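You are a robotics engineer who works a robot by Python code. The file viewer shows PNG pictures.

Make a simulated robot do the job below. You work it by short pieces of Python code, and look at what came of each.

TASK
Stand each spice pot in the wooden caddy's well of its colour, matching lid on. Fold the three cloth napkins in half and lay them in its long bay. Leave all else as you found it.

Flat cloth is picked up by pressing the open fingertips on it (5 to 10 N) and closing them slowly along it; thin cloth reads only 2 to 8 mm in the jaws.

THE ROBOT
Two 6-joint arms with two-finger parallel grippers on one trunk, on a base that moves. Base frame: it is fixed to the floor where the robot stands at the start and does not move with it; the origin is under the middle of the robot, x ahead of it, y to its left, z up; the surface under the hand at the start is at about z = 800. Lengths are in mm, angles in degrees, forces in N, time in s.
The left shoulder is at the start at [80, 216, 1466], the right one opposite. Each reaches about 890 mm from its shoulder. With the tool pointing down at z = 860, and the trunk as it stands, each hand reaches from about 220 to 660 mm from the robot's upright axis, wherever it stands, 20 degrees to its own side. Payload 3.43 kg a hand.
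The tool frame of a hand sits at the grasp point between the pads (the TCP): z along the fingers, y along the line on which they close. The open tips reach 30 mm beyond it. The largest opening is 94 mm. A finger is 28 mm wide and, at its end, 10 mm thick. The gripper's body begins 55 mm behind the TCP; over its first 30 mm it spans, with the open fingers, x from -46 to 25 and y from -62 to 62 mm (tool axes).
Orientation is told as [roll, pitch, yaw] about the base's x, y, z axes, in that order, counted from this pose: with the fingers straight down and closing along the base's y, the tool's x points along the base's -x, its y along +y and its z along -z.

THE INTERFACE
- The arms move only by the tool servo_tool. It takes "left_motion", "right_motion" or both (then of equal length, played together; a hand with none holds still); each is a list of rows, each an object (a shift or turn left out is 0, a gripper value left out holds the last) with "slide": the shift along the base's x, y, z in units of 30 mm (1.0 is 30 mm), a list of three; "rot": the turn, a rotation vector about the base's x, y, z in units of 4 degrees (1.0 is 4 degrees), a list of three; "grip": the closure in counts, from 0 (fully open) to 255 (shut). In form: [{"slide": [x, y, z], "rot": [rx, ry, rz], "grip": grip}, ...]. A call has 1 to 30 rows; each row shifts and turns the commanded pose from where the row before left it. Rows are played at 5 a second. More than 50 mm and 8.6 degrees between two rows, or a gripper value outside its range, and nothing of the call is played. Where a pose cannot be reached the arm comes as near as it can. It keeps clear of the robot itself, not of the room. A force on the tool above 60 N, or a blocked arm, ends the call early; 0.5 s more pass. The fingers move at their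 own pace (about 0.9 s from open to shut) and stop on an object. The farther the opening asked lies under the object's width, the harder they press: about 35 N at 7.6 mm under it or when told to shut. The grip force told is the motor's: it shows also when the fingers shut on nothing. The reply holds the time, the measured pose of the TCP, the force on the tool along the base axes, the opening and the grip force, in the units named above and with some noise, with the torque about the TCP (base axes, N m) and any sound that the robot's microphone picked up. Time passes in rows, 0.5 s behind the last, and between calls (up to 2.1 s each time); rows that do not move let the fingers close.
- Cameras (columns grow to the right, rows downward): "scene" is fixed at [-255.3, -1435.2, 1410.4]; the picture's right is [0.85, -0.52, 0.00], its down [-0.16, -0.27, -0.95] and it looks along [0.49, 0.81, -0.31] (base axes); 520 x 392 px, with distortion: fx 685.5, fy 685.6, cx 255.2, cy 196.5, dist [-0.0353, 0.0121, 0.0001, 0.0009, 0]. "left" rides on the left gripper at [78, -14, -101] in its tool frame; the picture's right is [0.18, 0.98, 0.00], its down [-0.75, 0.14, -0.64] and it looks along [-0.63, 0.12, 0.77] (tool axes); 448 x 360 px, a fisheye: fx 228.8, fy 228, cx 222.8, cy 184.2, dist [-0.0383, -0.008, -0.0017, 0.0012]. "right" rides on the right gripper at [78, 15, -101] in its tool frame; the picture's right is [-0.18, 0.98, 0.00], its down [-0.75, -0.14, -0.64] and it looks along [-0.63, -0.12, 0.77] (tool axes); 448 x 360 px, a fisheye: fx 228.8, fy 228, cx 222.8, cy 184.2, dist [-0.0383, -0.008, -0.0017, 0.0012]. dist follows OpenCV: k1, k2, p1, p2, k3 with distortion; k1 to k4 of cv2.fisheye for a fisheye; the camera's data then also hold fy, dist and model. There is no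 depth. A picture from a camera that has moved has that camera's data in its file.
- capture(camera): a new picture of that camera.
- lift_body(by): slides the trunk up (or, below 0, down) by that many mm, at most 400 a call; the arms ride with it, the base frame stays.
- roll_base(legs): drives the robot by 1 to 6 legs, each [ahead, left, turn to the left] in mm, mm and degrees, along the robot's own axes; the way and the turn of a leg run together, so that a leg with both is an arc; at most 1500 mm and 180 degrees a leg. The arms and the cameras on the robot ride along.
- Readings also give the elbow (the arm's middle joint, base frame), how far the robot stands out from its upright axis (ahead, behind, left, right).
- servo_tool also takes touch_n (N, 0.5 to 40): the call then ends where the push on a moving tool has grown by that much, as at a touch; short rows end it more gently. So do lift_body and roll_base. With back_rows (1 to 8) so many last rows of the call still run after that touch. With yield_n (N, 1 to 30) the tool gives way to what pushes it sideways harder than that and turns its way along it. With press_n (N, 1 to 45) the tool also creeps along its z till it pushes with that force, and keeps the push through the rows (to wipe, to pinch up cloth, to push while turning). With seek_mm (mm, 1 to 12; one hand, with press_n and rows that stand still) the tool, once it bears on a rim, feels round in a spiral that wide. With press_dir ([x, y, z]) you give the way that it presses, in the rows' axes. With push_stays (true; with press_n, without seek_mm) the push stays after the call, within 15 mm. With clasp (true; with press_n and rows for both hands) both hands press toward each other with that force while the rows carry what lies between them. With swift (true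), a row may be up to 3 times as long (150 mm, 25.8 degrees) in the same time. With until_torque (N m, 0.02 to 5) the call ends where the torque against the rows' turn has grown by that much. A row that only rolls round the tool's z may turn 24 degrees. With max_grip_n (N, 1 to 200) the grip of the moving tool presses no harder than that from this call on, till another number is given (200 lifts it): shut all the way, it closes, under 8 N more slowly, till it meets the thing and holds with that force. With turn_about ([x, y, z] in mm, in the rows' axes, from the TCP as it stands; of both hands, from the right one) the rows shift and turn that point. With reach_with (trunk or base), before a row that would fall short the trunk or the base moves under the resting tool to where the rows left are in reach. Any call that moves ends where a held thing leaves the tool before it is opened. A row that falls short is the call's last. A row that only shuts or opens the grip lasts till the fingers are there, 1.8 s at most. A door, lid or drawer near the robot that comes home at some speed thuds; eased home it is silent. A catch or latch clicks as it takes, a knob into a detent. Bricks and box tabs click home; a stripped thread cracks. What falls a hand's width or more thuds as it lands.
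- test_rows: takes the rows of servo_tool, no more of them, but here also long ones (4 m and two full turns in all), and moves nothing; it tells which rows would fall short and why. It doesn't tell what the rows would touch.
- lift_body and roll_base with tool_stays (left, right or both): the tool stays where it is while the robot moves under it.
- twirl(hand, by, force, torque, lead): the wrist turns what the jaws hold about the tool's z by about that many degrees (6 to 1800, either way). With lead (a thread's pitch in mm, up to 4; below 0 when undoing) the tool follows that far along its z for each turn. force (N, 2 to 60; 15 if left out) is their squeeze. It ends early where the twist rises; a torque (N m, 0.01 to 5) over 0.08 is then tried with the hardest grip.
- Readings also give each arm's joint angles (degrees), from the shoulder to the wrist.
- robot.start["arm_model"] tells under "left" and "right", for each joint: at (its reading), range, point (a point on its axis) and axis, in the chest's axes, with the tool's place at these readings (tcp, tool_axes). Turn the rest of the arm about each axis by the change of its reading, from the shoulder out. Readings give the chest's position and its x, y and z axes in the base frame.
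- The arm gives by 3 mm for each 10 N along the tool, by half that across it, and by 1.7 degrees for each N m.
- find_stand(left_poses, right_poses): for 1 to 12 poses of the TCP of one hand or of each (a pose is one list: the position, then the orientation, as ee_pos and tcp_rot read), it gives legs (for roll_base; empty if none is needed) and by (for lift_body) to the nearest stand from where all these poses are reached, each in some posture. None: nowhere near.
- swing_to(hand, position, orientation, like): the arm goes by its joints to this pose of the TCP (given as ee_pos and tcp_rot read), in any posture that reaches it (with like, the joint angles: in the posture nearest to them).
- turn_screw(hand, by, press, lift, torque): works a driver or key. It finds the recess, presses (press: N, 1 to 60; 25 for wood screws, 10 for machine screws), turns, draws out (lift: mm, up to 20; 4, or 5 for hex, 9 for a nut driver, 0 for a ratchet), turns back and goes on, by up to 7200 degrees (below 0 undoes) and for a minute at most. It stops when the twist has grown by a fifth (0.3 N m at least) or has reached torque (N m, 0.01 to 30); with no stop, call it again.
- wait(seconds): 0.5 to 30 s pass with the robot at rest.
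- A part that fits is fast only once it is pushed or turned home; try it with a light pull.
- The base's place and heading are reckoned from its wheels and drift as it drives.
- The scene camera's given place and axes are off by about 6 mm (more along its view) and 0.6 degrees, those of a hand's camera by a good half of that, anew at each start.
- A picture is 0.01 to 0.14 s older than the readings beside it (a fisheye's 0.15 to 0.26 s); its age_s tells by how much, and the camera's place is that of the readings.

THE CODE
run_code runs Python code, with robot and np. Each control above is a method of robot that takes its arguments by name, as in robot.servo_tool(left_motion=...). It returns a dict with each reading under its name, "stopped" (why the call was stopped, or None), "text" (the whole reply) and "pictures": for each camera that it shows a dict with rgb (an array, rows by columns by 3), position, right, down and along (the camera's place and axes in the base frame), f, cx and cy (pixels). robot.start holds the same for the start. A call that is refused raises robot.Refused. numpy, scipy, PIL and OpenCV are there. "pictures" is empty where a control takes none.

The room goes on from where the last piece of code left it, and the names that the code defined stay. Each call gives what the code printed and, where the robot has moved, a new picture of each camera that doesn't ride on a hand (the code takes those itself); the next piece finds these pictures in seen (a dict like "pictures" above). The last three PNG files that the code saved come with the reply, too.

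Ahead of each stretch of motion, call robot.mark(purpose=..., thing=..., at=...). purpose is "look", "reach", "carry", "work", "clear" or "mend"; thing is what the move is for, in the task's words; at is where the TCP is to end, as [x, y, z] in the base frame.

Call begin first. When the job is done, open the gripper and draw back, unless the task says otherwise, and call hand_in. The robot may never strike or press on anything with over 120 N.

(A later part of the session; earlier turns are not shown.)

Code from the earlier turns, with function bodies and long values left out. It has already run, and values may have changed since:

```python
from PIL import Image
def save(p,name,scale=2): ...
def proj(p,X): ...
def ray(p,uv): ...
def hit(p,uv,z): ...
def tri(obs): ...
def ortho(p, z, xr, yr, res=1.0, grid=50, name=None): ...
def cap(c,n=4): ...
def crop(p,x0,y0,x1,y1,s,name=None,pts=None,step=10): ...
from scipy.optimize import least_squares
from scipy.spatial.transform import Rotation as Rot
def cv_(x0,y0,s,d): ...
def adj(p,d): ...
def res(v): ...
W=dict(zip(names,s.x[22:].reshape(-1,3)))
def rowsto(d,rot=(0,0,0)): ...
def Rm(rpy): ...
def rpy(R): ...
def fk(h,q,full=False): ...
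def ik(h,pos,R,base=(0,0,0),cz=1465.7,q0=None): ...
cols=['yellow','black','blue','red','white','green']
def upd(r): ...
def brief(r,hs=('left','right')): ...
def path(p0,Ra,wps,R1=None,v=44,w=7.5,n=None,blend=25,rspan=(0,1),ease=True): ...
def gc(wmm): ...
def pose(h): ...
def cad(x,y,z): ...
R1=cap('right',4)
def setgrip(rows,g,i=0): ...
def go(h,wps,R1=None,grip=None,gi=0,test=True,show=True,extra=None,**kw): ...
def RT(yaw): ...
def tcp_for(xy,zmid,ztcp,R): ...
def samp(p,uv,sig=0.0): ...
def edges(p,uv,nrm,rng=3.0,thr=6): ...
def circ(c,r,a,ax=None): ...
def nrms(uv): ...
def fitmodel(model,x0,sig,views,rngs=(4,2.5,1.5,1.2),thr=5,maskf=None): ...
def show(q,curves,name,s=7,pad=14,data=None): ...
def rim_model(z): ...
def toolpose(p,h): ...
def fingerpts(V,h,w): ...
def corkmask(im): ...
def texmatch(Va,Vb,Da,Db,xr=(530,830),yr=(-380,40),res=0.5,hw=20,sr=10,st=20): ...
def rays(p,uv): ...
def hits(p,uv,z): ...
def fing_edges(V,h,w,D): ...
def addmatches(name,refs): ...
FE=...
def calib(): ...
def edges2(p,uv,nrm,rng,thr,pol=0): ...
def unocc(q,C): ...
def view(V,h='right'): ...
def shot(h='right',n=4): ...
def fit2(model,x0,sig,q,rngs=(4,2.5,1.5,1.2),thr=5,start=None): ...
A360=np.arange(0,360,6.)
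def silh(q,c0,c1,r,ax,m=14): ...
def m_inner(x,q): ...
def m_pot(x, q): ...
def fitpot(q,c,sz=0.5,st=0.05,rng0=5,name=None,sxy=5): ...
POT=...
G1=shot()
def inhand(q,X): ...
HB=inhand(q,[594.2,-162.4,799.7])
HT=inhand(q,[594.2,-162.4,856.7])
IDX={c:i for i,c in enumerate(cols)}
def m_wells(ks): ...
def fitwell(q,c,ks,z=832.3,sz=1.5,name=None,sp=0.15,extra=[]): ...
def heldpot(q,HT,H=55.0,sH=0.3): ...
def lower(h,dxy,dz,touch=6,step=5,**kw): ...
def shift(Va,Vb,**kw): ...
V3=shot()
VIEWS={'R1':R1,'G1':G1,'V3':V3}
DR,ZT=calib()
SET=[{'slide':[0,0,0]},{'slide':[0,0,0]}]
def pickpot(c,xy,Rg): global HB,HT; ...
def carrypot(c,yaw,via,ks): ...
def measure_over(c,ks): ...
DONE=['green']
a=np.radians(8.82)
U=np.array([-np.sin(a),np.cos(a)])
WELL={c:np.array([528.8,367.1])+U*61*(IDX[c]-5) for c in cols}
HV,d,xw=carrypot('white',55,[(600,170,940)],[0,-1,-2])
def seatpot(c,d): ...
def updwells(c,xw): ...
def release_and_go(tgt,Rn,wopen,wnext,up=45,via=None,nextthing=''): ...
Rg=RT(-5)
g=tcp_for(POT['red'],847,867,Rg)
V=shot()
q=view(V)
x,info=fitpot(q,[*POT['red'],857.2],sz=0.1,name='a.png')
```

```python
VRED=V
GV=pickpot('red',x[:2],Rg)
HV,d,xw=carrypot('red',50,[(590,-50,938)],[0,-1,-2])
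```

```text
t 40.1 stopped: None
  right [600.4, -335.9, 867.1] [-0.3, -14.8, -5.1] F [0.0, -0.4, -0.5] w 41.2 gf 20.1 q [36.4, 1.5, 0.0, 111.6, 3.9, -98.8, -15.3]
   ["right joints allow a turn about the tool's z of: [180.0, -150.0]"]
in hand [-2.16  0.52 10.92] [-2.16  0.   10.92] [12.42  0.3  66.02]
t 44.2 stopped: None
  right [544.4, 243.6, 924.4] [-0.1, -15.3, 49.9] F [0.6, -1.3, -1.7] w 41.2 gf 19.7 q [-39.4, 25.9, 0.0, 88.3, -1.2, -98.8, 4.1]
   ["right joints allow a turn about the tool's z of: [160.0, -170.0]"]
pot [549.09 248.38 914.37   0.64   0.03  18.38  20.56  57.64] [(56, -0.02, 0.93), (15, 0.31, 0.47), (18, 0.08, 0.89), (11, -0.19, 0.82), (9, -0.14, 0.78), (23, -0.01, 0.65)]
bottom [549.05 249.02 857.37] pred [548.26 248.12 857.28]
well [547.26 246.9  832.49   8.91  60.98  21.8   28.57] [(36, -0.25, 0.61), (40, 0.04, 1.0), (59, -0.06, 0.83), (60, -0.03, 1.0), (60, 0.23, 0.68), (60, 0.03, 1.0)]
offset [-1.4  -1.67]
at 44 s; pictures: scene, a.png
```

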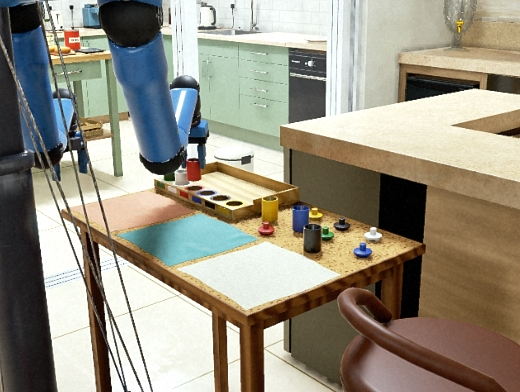

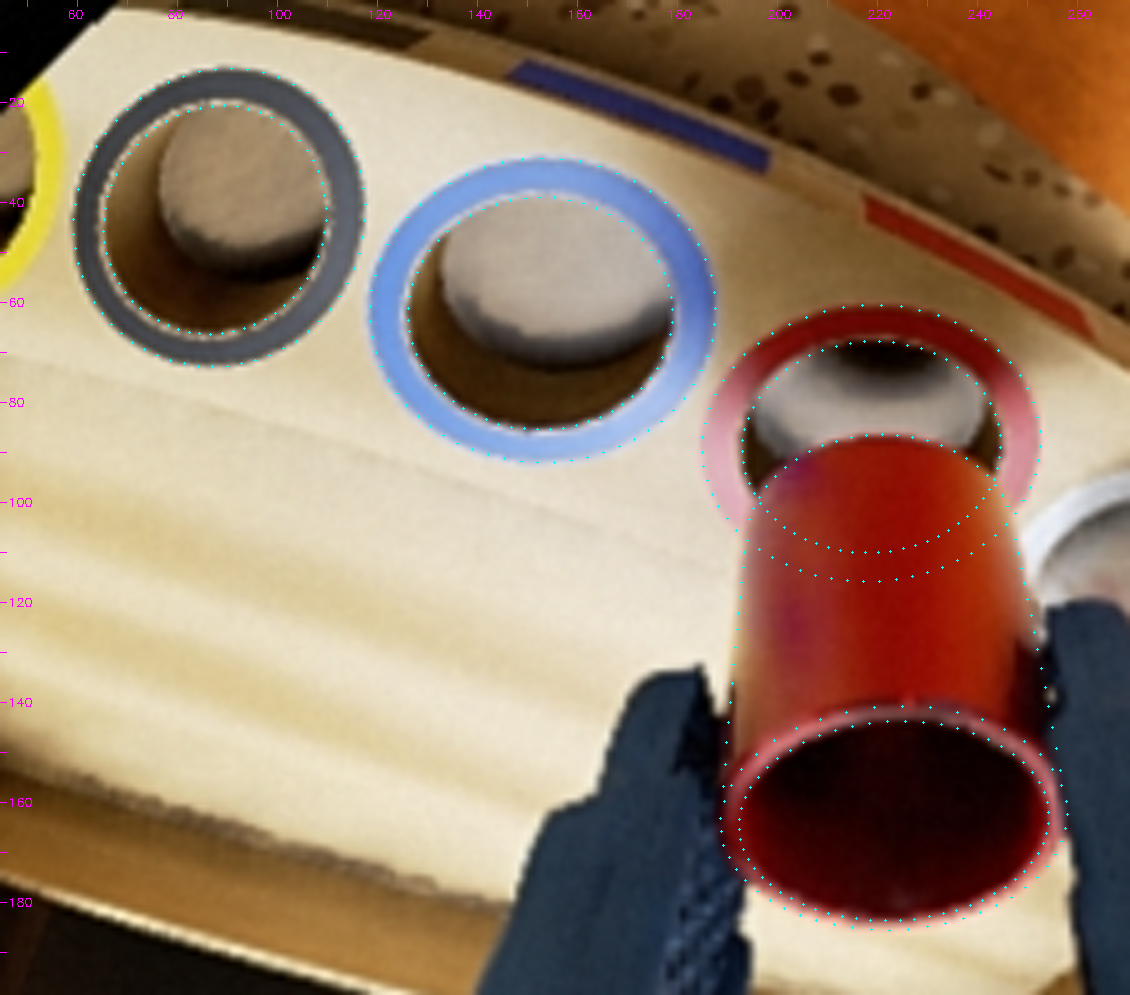

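```python
updwells('red',xw);seatpot('red',d*0.9)
Rg=RT(11)
g=tcp_for(POT['blue'],847,867,Rg)
r=release_and_go(g+[0,0,48],Rg,56,56,nextthing='blue spice pot')
V=shot();q=view(V);VBLUE=V
x,info=fitpot(q,[*POT['blue'],857.2],sz=0.1,name='b.png');print(x,info)
assert np.linalg.norm(x[:2]-POT['blue'])<3
GV=pickpot('blue',x[:2],Rg)
HV,d,xw=carrypot('blue',45,[],[0,-1,-2])
```

```text
t 47.2 stopped: stopped in row 11 (right hand): the force on the tool changed by as much as was asked; the commanded pose now lies on the row's line, as far along as the tool got
  right [543.6, 241.4, 878.1] [-0.1, -15.3, 49.9] F [0.5, -1.3, -0.4] w 41.2 gf 19.8 q [-39.3, 23.8, 0.0, 83.1, -1.2, -91.6, 4.2]
   ["right joints allow a turn about the tool's z of: [160.0, -170.0]", "stopped in row 11 (right hand): the force on the tool changed by as much as was asked; the commanded pose now lies on the row's line, as far along as the tool got"]
pot bottom z 811.142975072695
t 50.9 stopped: None
  right [654.6, -118.5, 914.7] [0.3, -15.1, 10.9] F [-0.2, -0.3, -2.4] w 56.1 gf 0.0 q [4.4, 9.5, 0.0, 110.8, 0.4, -105.1, -0.2]
   ["right joints allow a turn about the tool's z of: [170.0, -170.0]"]
[ 658.18 -118.64  857.2    -0.01    0.01   18.05   20.54   57.09] [(59, -0.01, 0.98), (27, -0.26, 0.7), (12, 0.35, 0.67), (12, -0.33, 0.5), (11, 0.62, 0.45), (21, 0.01, 0.9)]
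t 53.4 stopped: None
  right [653.4, -119.5, 867.4] [-0.1, -14.7, 11.0] F [-0.3, -1.5, 0.1] w 40.6 gf 20.7 q [4.3, 7.0, 0.0, 105.0, 0.0, -97.3, -0.3]
   ["right joints allow a turn about the tool's z of: [170.0, -170.0]"]
in hand [-1.99 -0.19 11.12] [-1.99  0.   11.12] [12.48  0.11 66.26]
t 56.4 stopped: None
  right [552.5, 183.6, 925.2] [-0.2, -15.1, 45.0] F [-0.3, -1.0, -1.9] w 40.6 gf 20.1 q [-34.8, 19.8, 0.0, 98.1, -1.5, -102.8, 4.2]
   ["right joints allow a turn about the tool's z of: [160.0, -170.0]"]
pot [557.04 187.77 915.25   0.12  -0.19  18.26  20.59  56.87] [(58, -0.01, 0.91), (13, 0.61, 0.38), (18, 0.08, 0.94), (12, -0.1, 0.92), (12, -0.42, 0.5), (24, 0.01, 0.88)]
bottom [557.23 187.89 858.25] pred [556.76 187.43 857.89]
well [556.39 186.32 833.33   8.89  61.02  21.95  28.56] [(36, -0.22, 0.67), (40, 0.04, 1.0), (59, 0.1, 0.68), (60, -0.06, 1.0), (60, -0.04, 1.0), (60, -0.0, 1.0)]
offset [-0.61 -1.34]
at 56 s; pictures: scene, b.png, a.png
```

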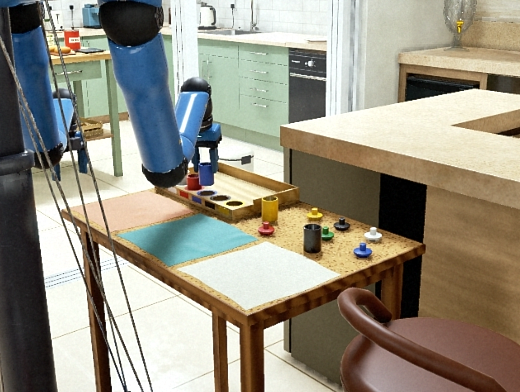

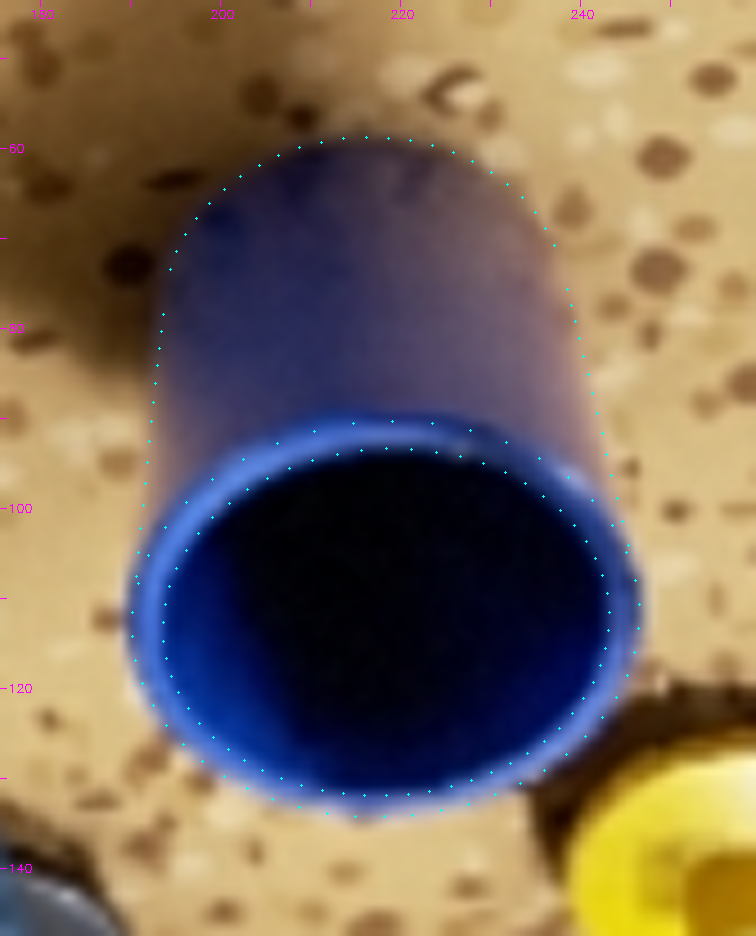

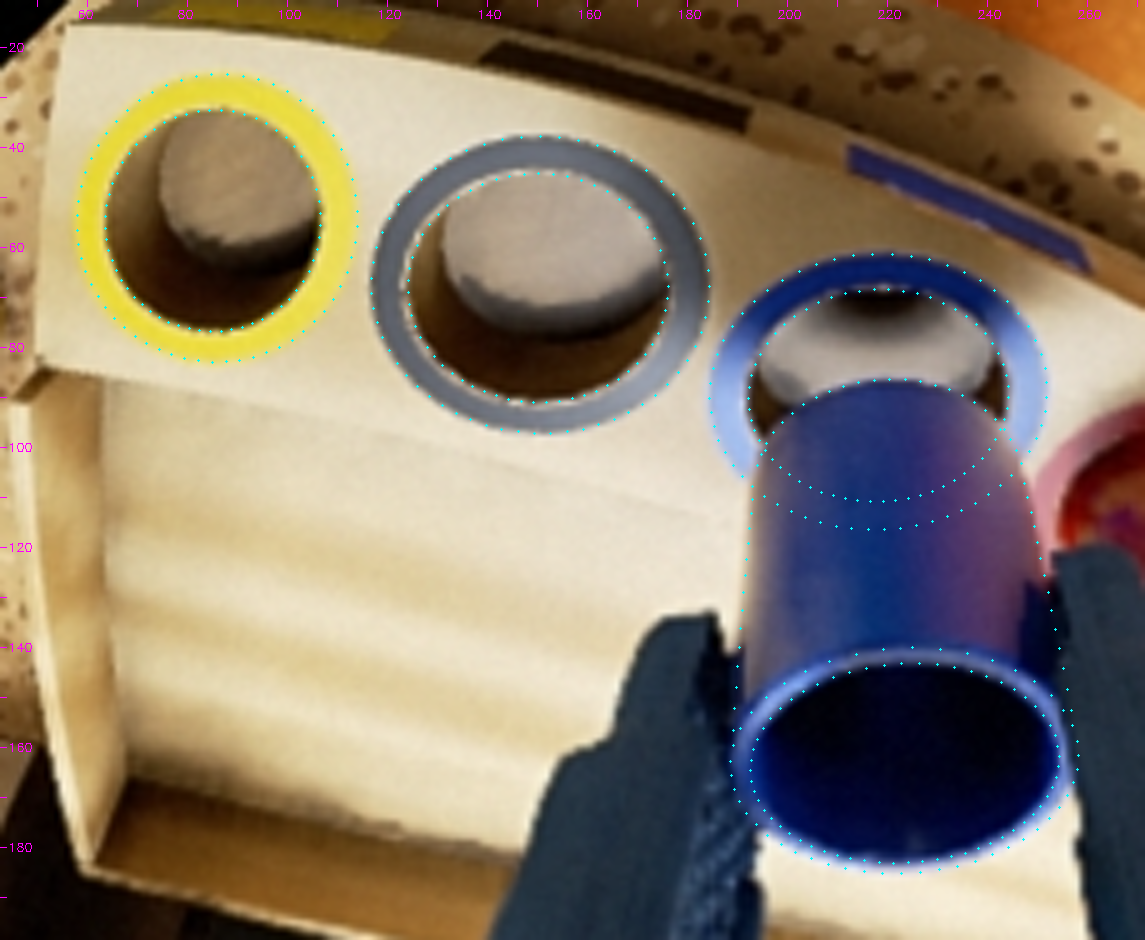

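```python
HVB=HV
updwells('blue',xw);seatpot('blue',d*0.9)
Rg=RT(3)
g=tcp_for(POT['black'],847,867,Rg)
r=release_and_go(g+[0,0,48],Rg,56,56,nextthing='black spice pot')
V=shot();q=view(V);VBLACK=V
x,info=fitpot(q,[*POT['black'],857.2],sz=0.1,name='b.png');print(x,info)
assert np.linalg.norm(x[:2]-POT['black'])<3
GV=pickpot('black',x[:2],Rg)
HV,d,xw=carrypot('black',40,[],[0,-1])
```

```text
t 59.3 stopped: stopped in row 11 (right hand): the force on the tool changed by as much as was asked; the commanded pose now lies on the row's line, as far along as the tool got
  right [552.9, 181.9, 878.3] [-0.2, -15.1, 45.0] F [1.4, -1.1, -0.8] w 40.6 gf 20.1 q [-34.6, 17.3, 0.0, 92.9, -1.4, -95.2, 4.3]
   ["right joints allow a turn about the tool's z of: [160.0, -170.0]", "stopped in row 11 (right hand): the force on the tool changed by as much as was asked; the commanded pose now lies on the row's line, as far along as the tool got"]
pot bottom z 811.0820098082091
t 63.2 stopped: None
  right [601.3, -241.1, 914.7] [0.4, -15.1, 3.3] F [1.0, -0.8, -1.3] w 55.4 gf 0.1 q [22.7, 1.0, 0.0, 121.3, 3.5, -107.5, -9.7]
   ["right joints allow a turn about the tool's z of: [180.0, -160.0]"]
[ 605.71 -241.53  857.19   -0.01   -0.     18.08   20.49   56.68] [(44, 0.01, 0.73), (29, -0.2, 0.69), (3, -1.01, 0.0), (14, 0.08, 0.79), (13, 0.21, 0.69), (24, 0.02, 0.83)]
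t 65.8 stopped: None
  right [600.0, -241.8, 867.2] [-0.3, -15.1, 3.0] F [-0.6, -0.7, 0.2] w 41.2 gf 20.4 q [22.3, -2.1, 0.0, 115.6, 2.4, -98.6, -9.7]
   ["right joints allow a turn about the tool's z of: [180.0, -160.0]"]
in hand [-2.87  0.1  11.26] [-2.87  0.   11.26] [12.    0.32 66.29]
t 68.9 stopped: None
  right [562.0, 122.7, 925.8] [-0.1, -14.8, 39.8] F [-0.4, -1.0, -0.9] w 41.2 gf 20.7 q [-29.0, 14.5, 0.0, 106.1, -1.2, -105.8, 3.7]
   ["right joints allow a turn about the tool's z of: [160.0, -170.0]"]
pot [567.78 127.24 915.11  -0.55   1.79  18.44  20.56  55.09] [(42, -0.01, 1.0), (29, 0.09, 0.93), (18, 0.03, 0.94), (12, -0.11, 0.67), (10, -0.16, 0.8), (24, 0.03, 0.83)]
bottom [566.01 126.69 858.14] pred [566.3  126.52 858.49]
well [564.55 125.93 833.13   8.71  60.96  22.    28.63] [(32, -0.06, 0.62), (40, -0.01, 1.0), (60, -0.0, 0.95), (60, -0.0, 0.97)]
offset [-1.6  -0.67]
at 69 s; pictures: scene, b.png, a.png
```

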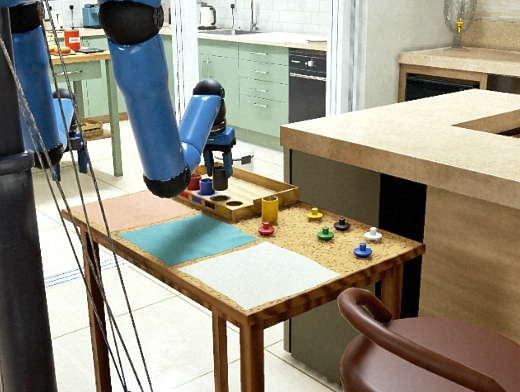

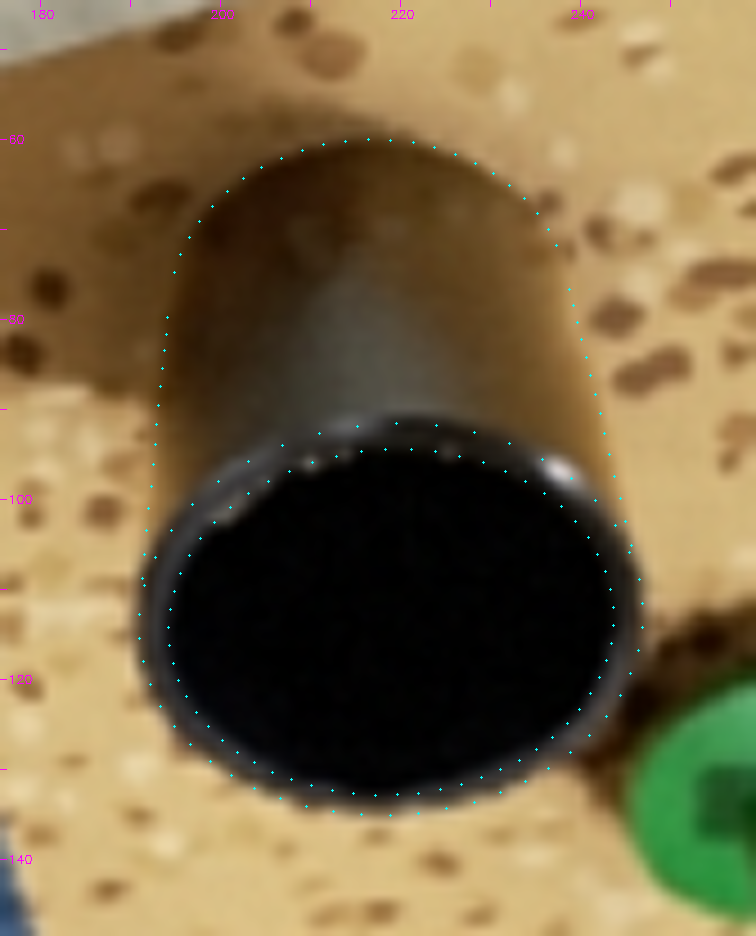

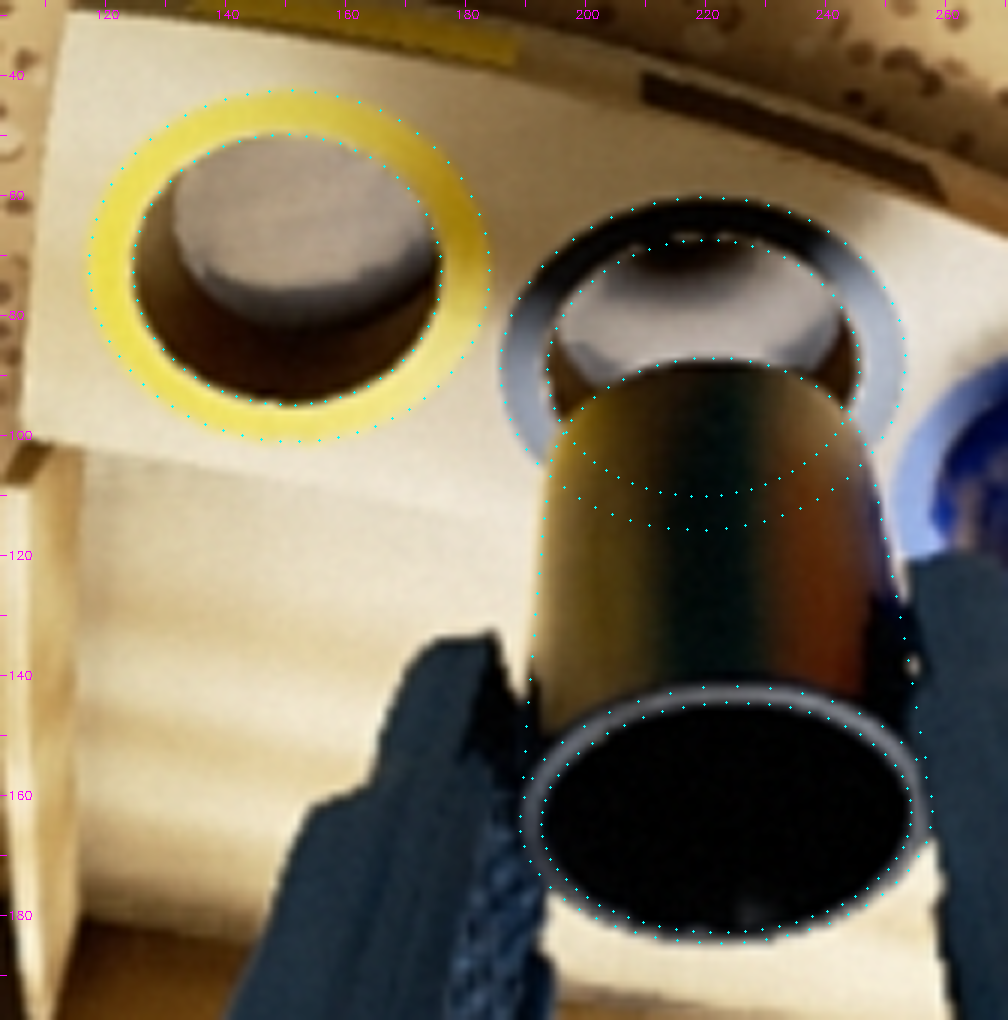

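```python
updwells('black',xw);seatpot('black',d*np.array([1.1,0.8]))
Rg=RT(15)
g=tcp_for(POT['yellow'],847,867,Rg)
r=release_and_go(g+[0,0,48],Rg,56,56,up=40,nextthing='yellow spice pot')
V=shot();q=view(V);VYEL=V
x,info=fitpot(q,[*POT['yellow'],857.2],sz=0.1,name='b.png');print(x,info)
assert np.linalg.norm(x[:2]-POT['yellow'])<3
GV=pickpot('yellow',x[:2],Rg)
def carrypot(c,yaw,via,ks,up=74):
    Rw=RT(yaw);tgt=np.array([*WELL[c],858])-Rw@HB;p0,_=pose('right')
    robot.mark(purpose='carry',thing=c+' spice pot',at=list(tgt-[0,0,47]))
    r=go('right',[p0+[0,0,up]]+via+[tgt],Rw,blend=25,rspan=(0.1,0.95),extra=SET)
    return measure_over(c,ks)
HV,d,xw=carrypot('yellow',35,[],[0],up=64)
```

```text
t 72.0 stopped: stopped in row 11 (right hand): the force on the tool changed by as much as was asked; the commanded pose now lies on the row's line, as far along as the tool got
  right [559.4, 121.7, 878.1] [-0.3, -15.0, 39.8] F [0.0, -0.8, 0.8] w 41.2 gf 20.7 q [-29.2, 11.5, 0.0, 101.1, -1.5, -97.6, 4.0]
   ["right joints allow a turn about the tool's z of: [160.0, -170.0]", "stopped in row 11 (right hand): the force on the tool changed by as much as was asked; the commanded pose now lies on the row's line, as far along as the tool got"]
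pot bottom z 810.9633475510508
t 74.5 stopped: None
  right [630.5, -14.7, 915.0] [0.6, -14.7, 15.3] F [0.7, -0.4, -0.8] w 56.1 gf 0.0 q [-10.3, 11.0, 0.0, 108.9, -2.0, -105.2, 9.1]
   ["right joints allow a turn about the tool's z of: [160.0, -180.0]"]
[633.9  -14.74 857.21  -0.02   0.01  18.03  20.69  57.05] [(60, -0.01, 0.98), (28, 0.05, 0.82), (19, 0.18, 0.63), (12, -0.24, 0.42), (14, -0.44, 0.5), (21, -0.07, 0.86)]
t 77.0 stopped: None
  right [628.9, -15.2, 866.2] [-0.3, -15.2, 15.1] F [0.4, -1.1, -1.5] w 41.2 gf 20.3 q [-10.9, 8.1, 0.0, 103.4, -3.1, -96.5, 10.0]
   ["right joints allow a turn about the tool's z of: [160.0, -180.0]"]
in hand [-2.37 -0.85  9.97] [-2.37  0.    9.97] [12.59  0.25 64.97]
t 78.9 stopped: None
  right [569.9, 62.8, 924.4] [0.3, -14.9, 34.6] F [0.3, -0.8, -2.7] w 41.2 gf 20.5 q [-22.3, 9.6, 0.0, 112.5, -0.4, -107.2, 2.4]
   ["right joints allow a turn about the tool's z of: [170.0, -170.0]"]
pot [573.89  65.62 916.06  -0.71   0.95  18.2   20.62  55.49] [(60, 0.0, 0.95), (15, -0.05, 0.73), (16, 0.16, 0.94), (12, -0.15, 0.75), (12, -0.19, 0.83), (24, -0.01, 0.96)]
bottom [572.95  64.91 859.07] pred [573.57  65.9  858.24]
well [573.93  65.62 833.59   8.95  61.    22.41  28.66] [(34, -0.04, 0.88), (38, 0.0, 0.92)]
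offset [0.67 0.21]
at 79 s; pictures: scene, b.png, a.png
```

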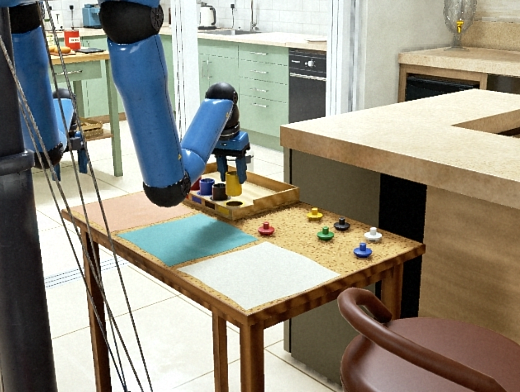

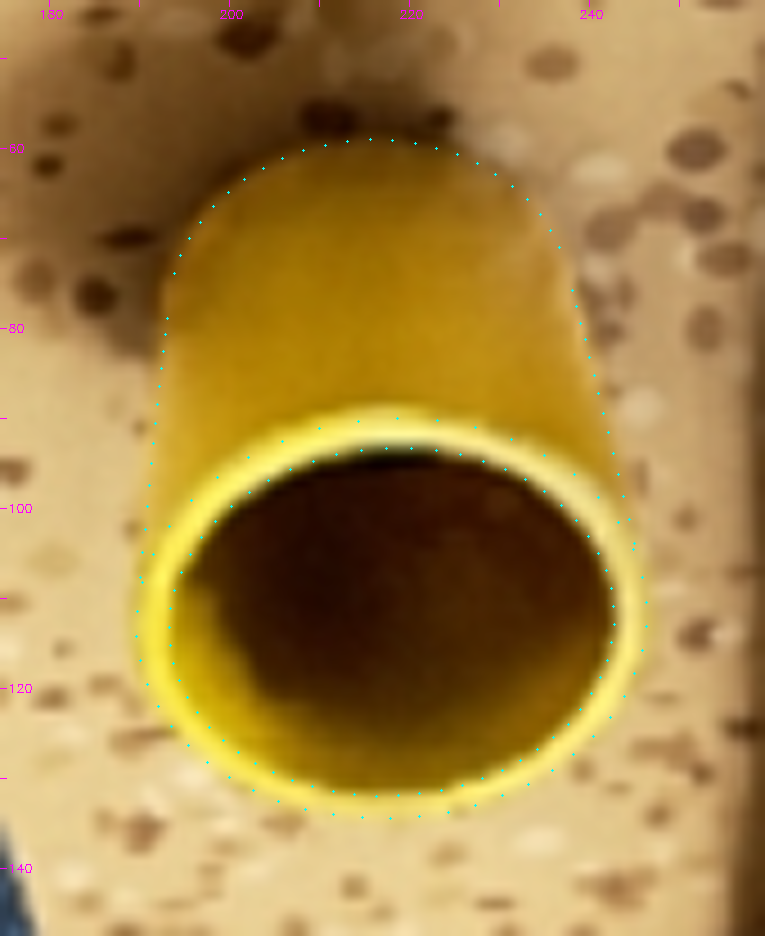

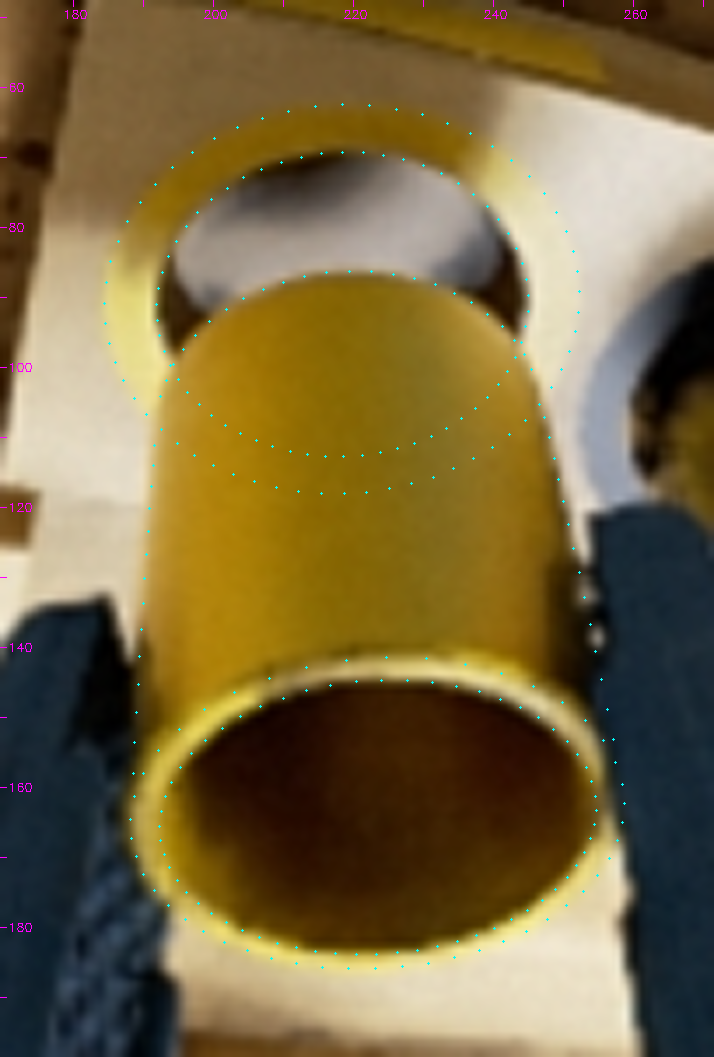

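```python
updwells('yellow',xw);seatpot('yellow',d*0.7)
LID={c:W['k_'+c][:2]+[3.5,-1.7] for c in cols}
ims=[]
for V,c in [(G1,'red'),(VBLACK,'green'),(VRED,'blue'),(VBLUE,'yellow'),(V3,'yellow'),(VRED,'white')]:
    q=view(V);u,v=proj(q,[*LID[c],814])[0].astype(int)
    ims.append(crop(q,max(u-35,0),max(v-35,0),max(u-35,0)+70,max(v-35,0)+70,6))
Image.fromarray(np.vstack([np.hstack(ims[:3]),np.hstack(ims[3:])])).save('a.png')
S=cap('scene',8);crop(S,250,195,390,265,10,'b.png')
```

```text
t 81.9 stopped: stopped in row 11 (right hand): the force on the tool changed by as much as was asked; the commanded pose now lies on the row's line, as far along as the tool got
  right [570.5, 62.8, 877.0] [0.3, -14.9, 34.6] F [0.6, -1.3, 0.6] w 41.2 gf 20.5 q [-22.2, 7.0, 0.0, 106.8, -0.4, -98.8, 2.4]
   ["right joints allow a turn about the tool's z of: [170.0, -170.0]", "stopped in row 11 (right hand): the force on the tool changed by as much as was asked; the commanded pose now lies on the row's line, as far along as the tool got"]
pot bottom z 810.9816745767627
at 82 s; pictures: scene, a.png, b.png
```

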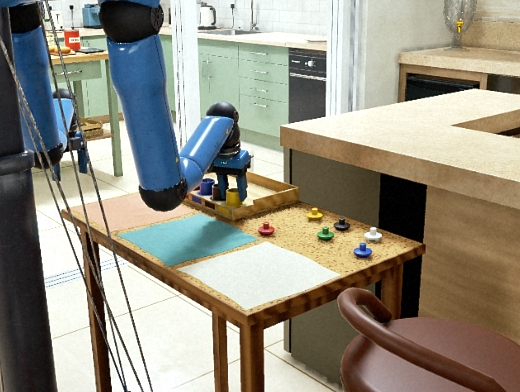

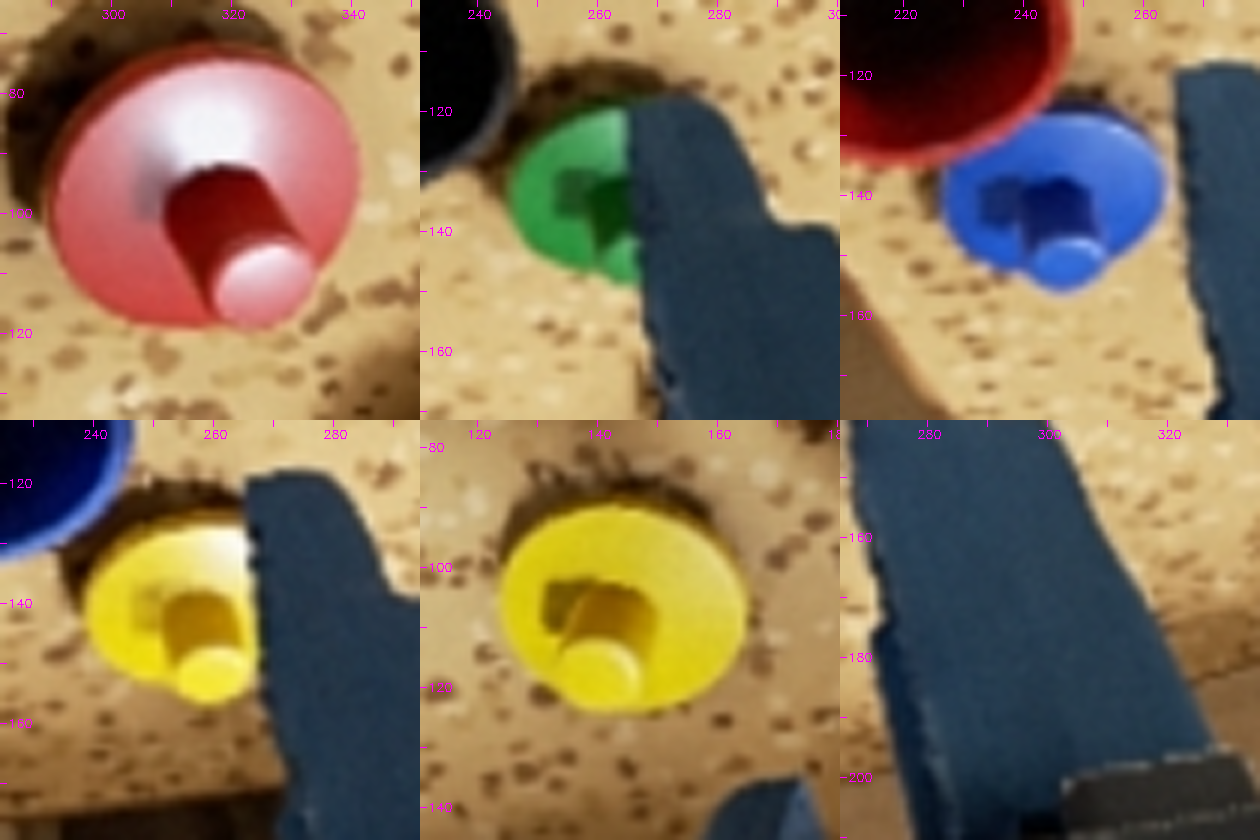

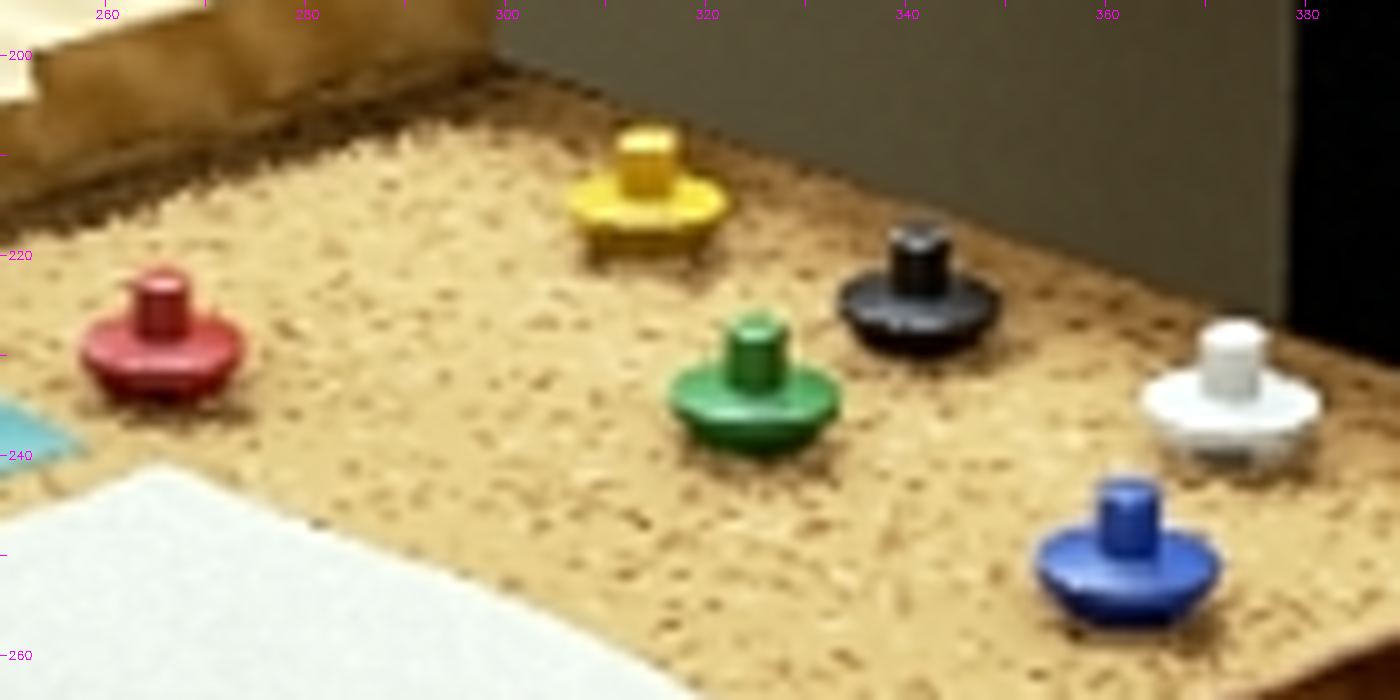

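```python
def m_lid(x,q):
    # x: disc centre(3), tilt(2), R disc, r knob, knob top above disc, knob foot above disc
    ax=Rot.from_rotvec(np.radians([x[3],x[4],0])).as_matrix();c=x[:3];z=ax[:,2];k=c+z*x[7];f=c+z*x[8]
    s1,s2,a0,da=silh(q,f+z*2,k-z*2,x[6],ax,8)
    return [(circ(c,x[5],a0+np.linspace(-150,150,60),ax),c,0),(circ(k,x[6],A360[::2],ax),k,0),(s1,(k+f)/2,0),(s2,(k+f)/2,0),(circ(f,x[6],a0+np.linspace(-da+10,da-10,12),ax),f,0)]
LD=[20.6,7.0,16.5,2.0]
for nm,c in [('G1','red'),('R1','red'),('R1','green'),('R1','black'),('R1','white'),('V3','yellow'),('VBLUE','yellow'),('VBLUE','black'),('VRED','blue'),('VBLACK','green'),('VBLACK','white'),('VYEL','red')]:
    q=view(globals()[nm])
    x,info=fit2(m_lid,[*LID[c],811,0,0,*LD],[4,4,0.05,0.05,0.05,1,0.5,1.5,1.5],q,rngs=(4,3,2,1.5,1.2))
    print(nm,c,x,info)
    if nm=='G1': show(q,[m[0] for m in m_lid(x,q)],'a.png',s=12)
```

```text
G1 red [573.86 -92.35 811.    -0.     0.01  20.69   7.21  18.42   1.44] [(60, 0.0, 0.85), (29, 0.08, 0.69), (8, 0.06, 0.88), (8, -0.13, 0.75), (12, -0.01, 1.0)]
R1 red [574.52 -92.58 811.    -0.    -0.    20.86   5.92  16.21  -1.35] [(60, -0.02, 0.85), (30, 0.03, 1.0), (8, -0.56, 0.0), (8, -0.29, 0.12), (12, -0.09, 0.83)]
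R1 green [ 675.62 -198.34  811.      0.      0.     20.52    6.54   16.64    1.63] [(59, 0.0, 0.93), (28, -0.0, 0.86), (6, -0.51, 0.5), (7, 0.12, 0.71), (12, 0.05, 0.83)]
R1 black [ 747.48 -168.52  811.      0.     -0.     20.43    6.97   16.43    2.23] [(59, -0.0, 0.92), (27, -0.1, 0.89), (5, 0.48, 0.6), (8, 0.15, 0.5), (12, 0.0, 0.83)]
R1 white [ 766.56 -263.3   811.      0.     -0.     21.41    7.6    17.17    3.52] [(60, -0.01, 0.82), (30, 0.03, 0.77), (7, 0.06, 0.57), (4, -0.17, 1.0), (11, 0.06, 0.82)]
V3 yellow [732.98 -72.86 811.     0.01  -0.    20.92   7.15  17.06   2.24] [(60, -0.0, 0.98), (28, -0.08, 0.79), (8, -0.74, 0.25), (6, 0.24, 1.0), (11, 0.01, 0.82)]
VBLUE yellow [732.14 -73.68 811.    -0.    -0.    20.69   7.13  16.96   2.26] [(35, -0.04, 0.91), (23, -0.08, 0.83), (7, -0.01, 1.0), (6, 0.11, 1.0), (12, 0.04, 1.0)]
VBLUE black [ 746.37 -170.78  811.     -0.     -0.     21.86    7.     16.5     2.  ] [(23, -0.01, 0.96), (0, 0, 0), (0, 0, 0), (0, 0, 0), (0, 0, 0)]
VRED blue [ 682.47 -326.76  811.     -0.     -0.     20.79    6.91   16.77    1.81] [(57, -0.0, 0.88), (29, -0.03, 0.83), (8, -0.01, 0.75), (8, 0.47, 0.5), (11, -0.01, 1.0)]
VBLACK green [ 673.96 -199.37  811.      0.      0.     20.45    6.48   17.24    1.54] [(32, -0.02, 0.94), (13, 0.05, 0.77), (8, -0.08, 0.75), (0, 0, 0), (7, 0.0, 0.86)]
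VBLACK white [ 765.38 -264.21  811.     -0.     -0.01   21.39    7.48   17.01    3.11] [(57, -0.02, 0.72), (30, -0.06, 0.97), (7, 0.14, 1.0), (3, -0.18, 1.0), (11, -0.01, 0.91)]
VYEL red [573.67 -93.55 811.    -0.     0.01  20.94   7.59  17.18   3.5 ] [(58, -0.01, 0.78), (30, 0.11, 0.73), (8, 0.01, 1.0), (8, -0.25, 1.0), (10, -0.06, 0.9)]
at 82 s; pictures: a.png
```

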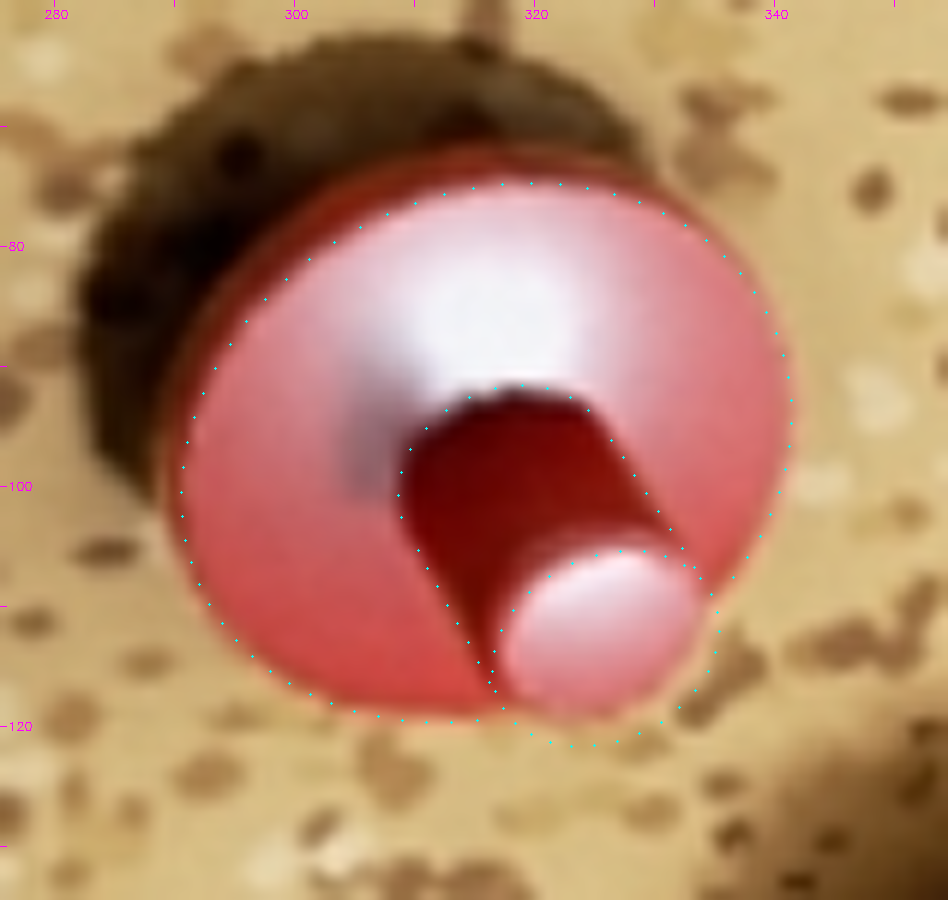

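```python
VN=['R1','G1','V3','VRED','VBLUE','VBLACK','VYEL']
VIEWS={n:globals()[n] for n in VN};MATCH={}
for i,n in enumerate(VN[1:],1): addmatches(n,VN[:i])
nm=list(VIEWS)
def calib2():
    def f(v):
        D=v[:6];zt=v[6];gap=v[7];E=v[8:].reshape(-1,6);r=[D[:3]/2,D[3:]/0.25,[(zt-800.2)/1.5,gap/1.5],(E[:,:3]/0.5).ravel(),(E[:,3:]/0.1).ravel()]
        Qs={n:adj(VIEWS[n],D+E[i]) for i,n in enumerate(nm)}
        for (a,b),m in MATCH.items():
            r.append(((proj(Qs[b],hits(Qs[a],m[:,:2],zt))-m[:,2:])/0.35).ravel())
        for V,fe in FE:
            t,R=toolpose(V,'right');q=adj(V,D)
            for kind,sg,c,e,n,ok in fe:
                c2=c+[0,sg*(gap-1),0]
                r.append((((proj(q,c2@R.T+t)-e)*n).sum(1))[ok]/(3.0 if kind=='tip' else 2.0))
        return np.concatenate(r)
    s=least_squares(f,np.r_[DR,800.2,1,np.zeros(6*len(nm))],loss='soft_l1')
    C=np.linalg.inv(s.jac.T@s.jac)
    print('D',s.x[:6],'zt',s.x[6],'gap',s.x[7],'sd',np.sqrt(np.diag(C))[:8],'rms',np.sqrt(np.mean(s.fun**2)));print(s.x[8:].reshape(-1,6))
    return s.x[:6],s.x[6],s.x[8:].reshape(-1,6)
D2,ZT2,EE=calib2()
def view2(n):
    q=adj(VIEWS[n],D2+EE[nm.index(n)]);q['tool']=toolpose(VIEWS[n],'right');q['w']=VIEWS[n]['w'];return q
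def regress(obs):
    keys=sorted(set(o[0] for o in obs));A=[];b=[]
    for k,xy,g in obs:
        for j in range(2):
            row=np.zeros(2*len(keys)+1);row[2*keys.index(k)+j]=1;row[-1]=g[j];A.append(row);b.append(xy[j])
    s=np.linalg.lstsq(np.array(A),np.array(b),rcond=None)[0];print('dz',s[-1],'res',np.std(np.array(A)@s-b),dict(zip(keys,s[:-1].reshape(-1,2))))
obs=[]
for n in nm:
    q=view2(n)
    for c in cols:
        x,info=fit2(m_lid,[*LID[c],811,0,0,20.7,7,17,2],[4,4,0.02,0.05,0.05,0.5,0.3,0.7,0.7],q,rngs=(4,3,2,1.5,1.2))
        if info[0][0]>=52 and info[0][2]>0.8:
            g=(x[:2]-q['position'][:2])/(q['position'][2]-811);obs.append((c,x[:2],g));print(n,c,x[[0,1,5]],g)
regress(obs)
```

```text
R1 G1 34
R1 V3 57
G1 V3 18
R1 VRED 70
G1 VRED 40
V3 VRED 48
R1 VBLUE 74
G1 VBLUE 59
V3 VBLUE 89
VRED VBLUE 109
R1 VBLACK 104
G1 VBLACK 53
V3 VBLACK 53
VRED VBLACK 127
VBLUE VBLACK 164
R1 VYEL 105
G1 VYEL 62
V3 VYEL 106
VRED VYEL 138
VBLUE VYEL 189
VBLACK VYEL 240
D [ 0.17  1.84  4.07 -0.23 -0.23  0.02] zt 799.8033533650819 gap 0.8899820443917696 sd [0.26 0.39 1.24 0.05 0.09 0.07 1.08 0.36] rms 0.24672929216793474
[[ 0.25 -0.48 -1.57  0.03 -0.05 -0.02]
 [-0.02 -0.27  0.23 -0.02 -0.02  0.  ]
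 [-0.42 -0.23 -0.03 -0.05 -0.02 -0.04]
 [-0.13  0.43  0.33 -0.    0.04 -0.  ]
 [ 0.27  0.48  0.04  0.02  0.03  0.02]
 [ 0.22  0.25 -0.09 -0.02  0.05  0.01]
 [-0.05 -0.18  0.17  0.03 -0.04  0.05]]
R1 black [ 747.09 -169.33   20.49] [0.87 0.15]
R1 red [573.99 -92.77  20.8 ] [0.24 0.43]
R1 white [ 766.14 -264.38   21.46] [ 0.94 -0.2 ]
R1 green [ 675.03 -199.     20.57] [0.61 0.04]
G1 blue [ 683.6  -327.36   20.67] [ 1.47 -1.22]
G1 red [574.23 -92.72  20.56] [0.63 0.57]
V3 yellow [732.98 -73.28  20.89] [ 0.67 -0.4 ]
V3 black [ 746.99 -168.7    20.68] [ 0.74 -0.93]
V3 white [ 766.55 -264.78   21.16] [ 0.85 -1.46]
VRED black [ 747.21 -169.17   20.55] [1.34 0.8 ]
VRED blue [ 683.38 -327.27   20.77] [ 0.99 -0.08]
VBLUE blue [ 683.43 -326.84   20.87] [ 0.7  -1.13]
VBLUE green [ 674.86 -198.86   20.69] [ 0.65 -0.42]
VBLACK yellow [733.36 -73.12  20.93] [1.28 0.89]
VBLACK red [573.93 -92.45  20.59] [0.39 0.78]
VYEL black [ 746.69 -168.79   20.64] [ 1.18 -0.78]
VYEL white [ 766.49 -264.39   21.24] [ 1.29 -1.31]
VYEL green [ 674.75 -198.59   20.68] [ 0.78 -0.95]
dz -0.05308857121605115 res 0.17580679402687904 {'black': array([ 747.05, -169.01]), 'blue': array([ 683.52, -327.2 ]), 'green': array([ 674.92, -198.84]), 'red': array([574.07, -92.61]), 'white': array([ 766.45, -264.57]), 'yellow': array([733.22, -73.19])}
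at 82 s; pictures: none, as the robot has not moved
```

```python
DR=D2.copy()
obs=[]
for n,cs in [('R1',['green','black','red','blue']),('G1',['black','red','yellow']),('V3',['white','blue']),('VRED',['red','black','blue']),('VBLUE',['blue','black','yellow']),('VBLACK',['black','yellow']),('VYEL',['yellow'])]:
    q=view2(n)
    for c in cs:
        x,info=fitpot(q,[*POT[c],857.0],sz=0.01,st=0.005)
        if info[0][0]>=40:
            g=(x[:2]-q['position'][:2])/(q['position'][2]-857);obs.append((c,x[:2],g));print(n,c,x[[0,1,2,5,6]],g)
regress(obs)
LID={'black':[747.05,-169.0],'blue':[683.5,-327.2],'green':[674.9,-198.8],'red':[574.1,-92.6],'white':[766.4,-264.6],'yellow':[733.2,-73.2]}
ZL=846.5
Rg=RT(5)
g=tcp_for(LID['green'],822.5,ZL,Rg)
r=release_and_go(g+[0,0,36],Rg,56,34,up=38,via=[(600,-40,922)],nextthing='green lid')
def fitlid(q,c,sz=0.02,st=0.05,sxy=4,name=None):
    x,info=fit2(m_lid,[*c,0,0,20.7,7,17,2],[sxy,sxy,sz,st,st,0.3,0.2,0.5,0.5],q,rngs=(4,3,2,1.5,1.2))
    if name: show(q,[m[0] for m in m_lid(x,q)],name,s=10)
    return x,info
V=shot();q=view(V);x,info=fitlid(q,[*LID['green'],811],name='a.png');print(x,info)
```

```text
R1 green [ 593.86 -162.24  857.     17.7    20.69] [0.38 0.21]
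R1 red [ 605.91 -336.14  857.     17.81   21.1 ] [ 0.43 -0.55]
R1 blue [ 659.28 -118.06  857.     17.49   20.73] [0.66 0.4 ]
G1 black [ 607.04 -241.83  857.     18.32   20.49] [ 1.36 -0.87]
G1 red [ 606.76 -337.63  857.     17.91   20.83] [ 1.36 -2.  ]
V3 white [716.3   -1.63 857.    17.86  21.03] [ 0.77 -0.  ]
V3 blue [ 658.43 -118.52  857.     17.9    20.81] [ 0.34 -0.87]
VRED red [ 606.12 -336.12  857.     17.93   20.78] [ 0.75 -0.17]
VRED black [ 607.   -240.8   857.     18.15   20.47] [0.76 0.54]
VRED blue [ 659.5  -117.02  857.     17.8    20.62] [1.15 1.47]
VBLUE blue [ 659.01 -118.17  857.     18.07   20.55] [0.76 0.04]
VBLUE black [ 606.08 -241.26  857.     17.8    20.71] [ 0.36 -0.88]
VBLUE yellow [633.67 -14.21 857.    17.91  20.64] [0.57 0.81]
VBLACK black [ 606.47 -241.17  857.     18.11   20.5 ] [ 0.77 -0.06]
VBLACK yellow [633.84 -13.91 857.    17.47  21.14] [0.97 1.63]
VYEL yellow [633.95 -14.76 857.    17.96  20.63] [0.74 0.09]
dz 0.7094757400102765 res 0.17797962281955448 {'black': array([ 606.07, -241.04]), 'blue': array([ 658.54, -118.12]), 'green': array([ 593.59, -162.39]), 'red': array([ 605.66, -335.99]), 'white': array([715.75,  -1.63]), 'yellow': array([633.28, -14.89])}
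t 85.4 stopped: None
  right [668.0, -200.2, 882.3] [0.1, -15.0, 5.0] F [-0.2, -0.1, -0.8] w 33.3 gf 0.0 q [15.5, 8.6, 0.0, 105.8, 1.6, -99.4, -5.1]
   ["right joints allow a turn about the tool's z of: [170.0, -160.0]"]
[ 674.57 -199.06  811.      0.02   -0.     20.65    7.06   16.8     1.  ] [(57, -0.01, 0.86), (28, 0.05, 0.71), (8, -0.02, 0.62), (8, -0.06, 0.62), (10, -0.08, 0.9)]
at 85 s; pictures: scene, a.png
```

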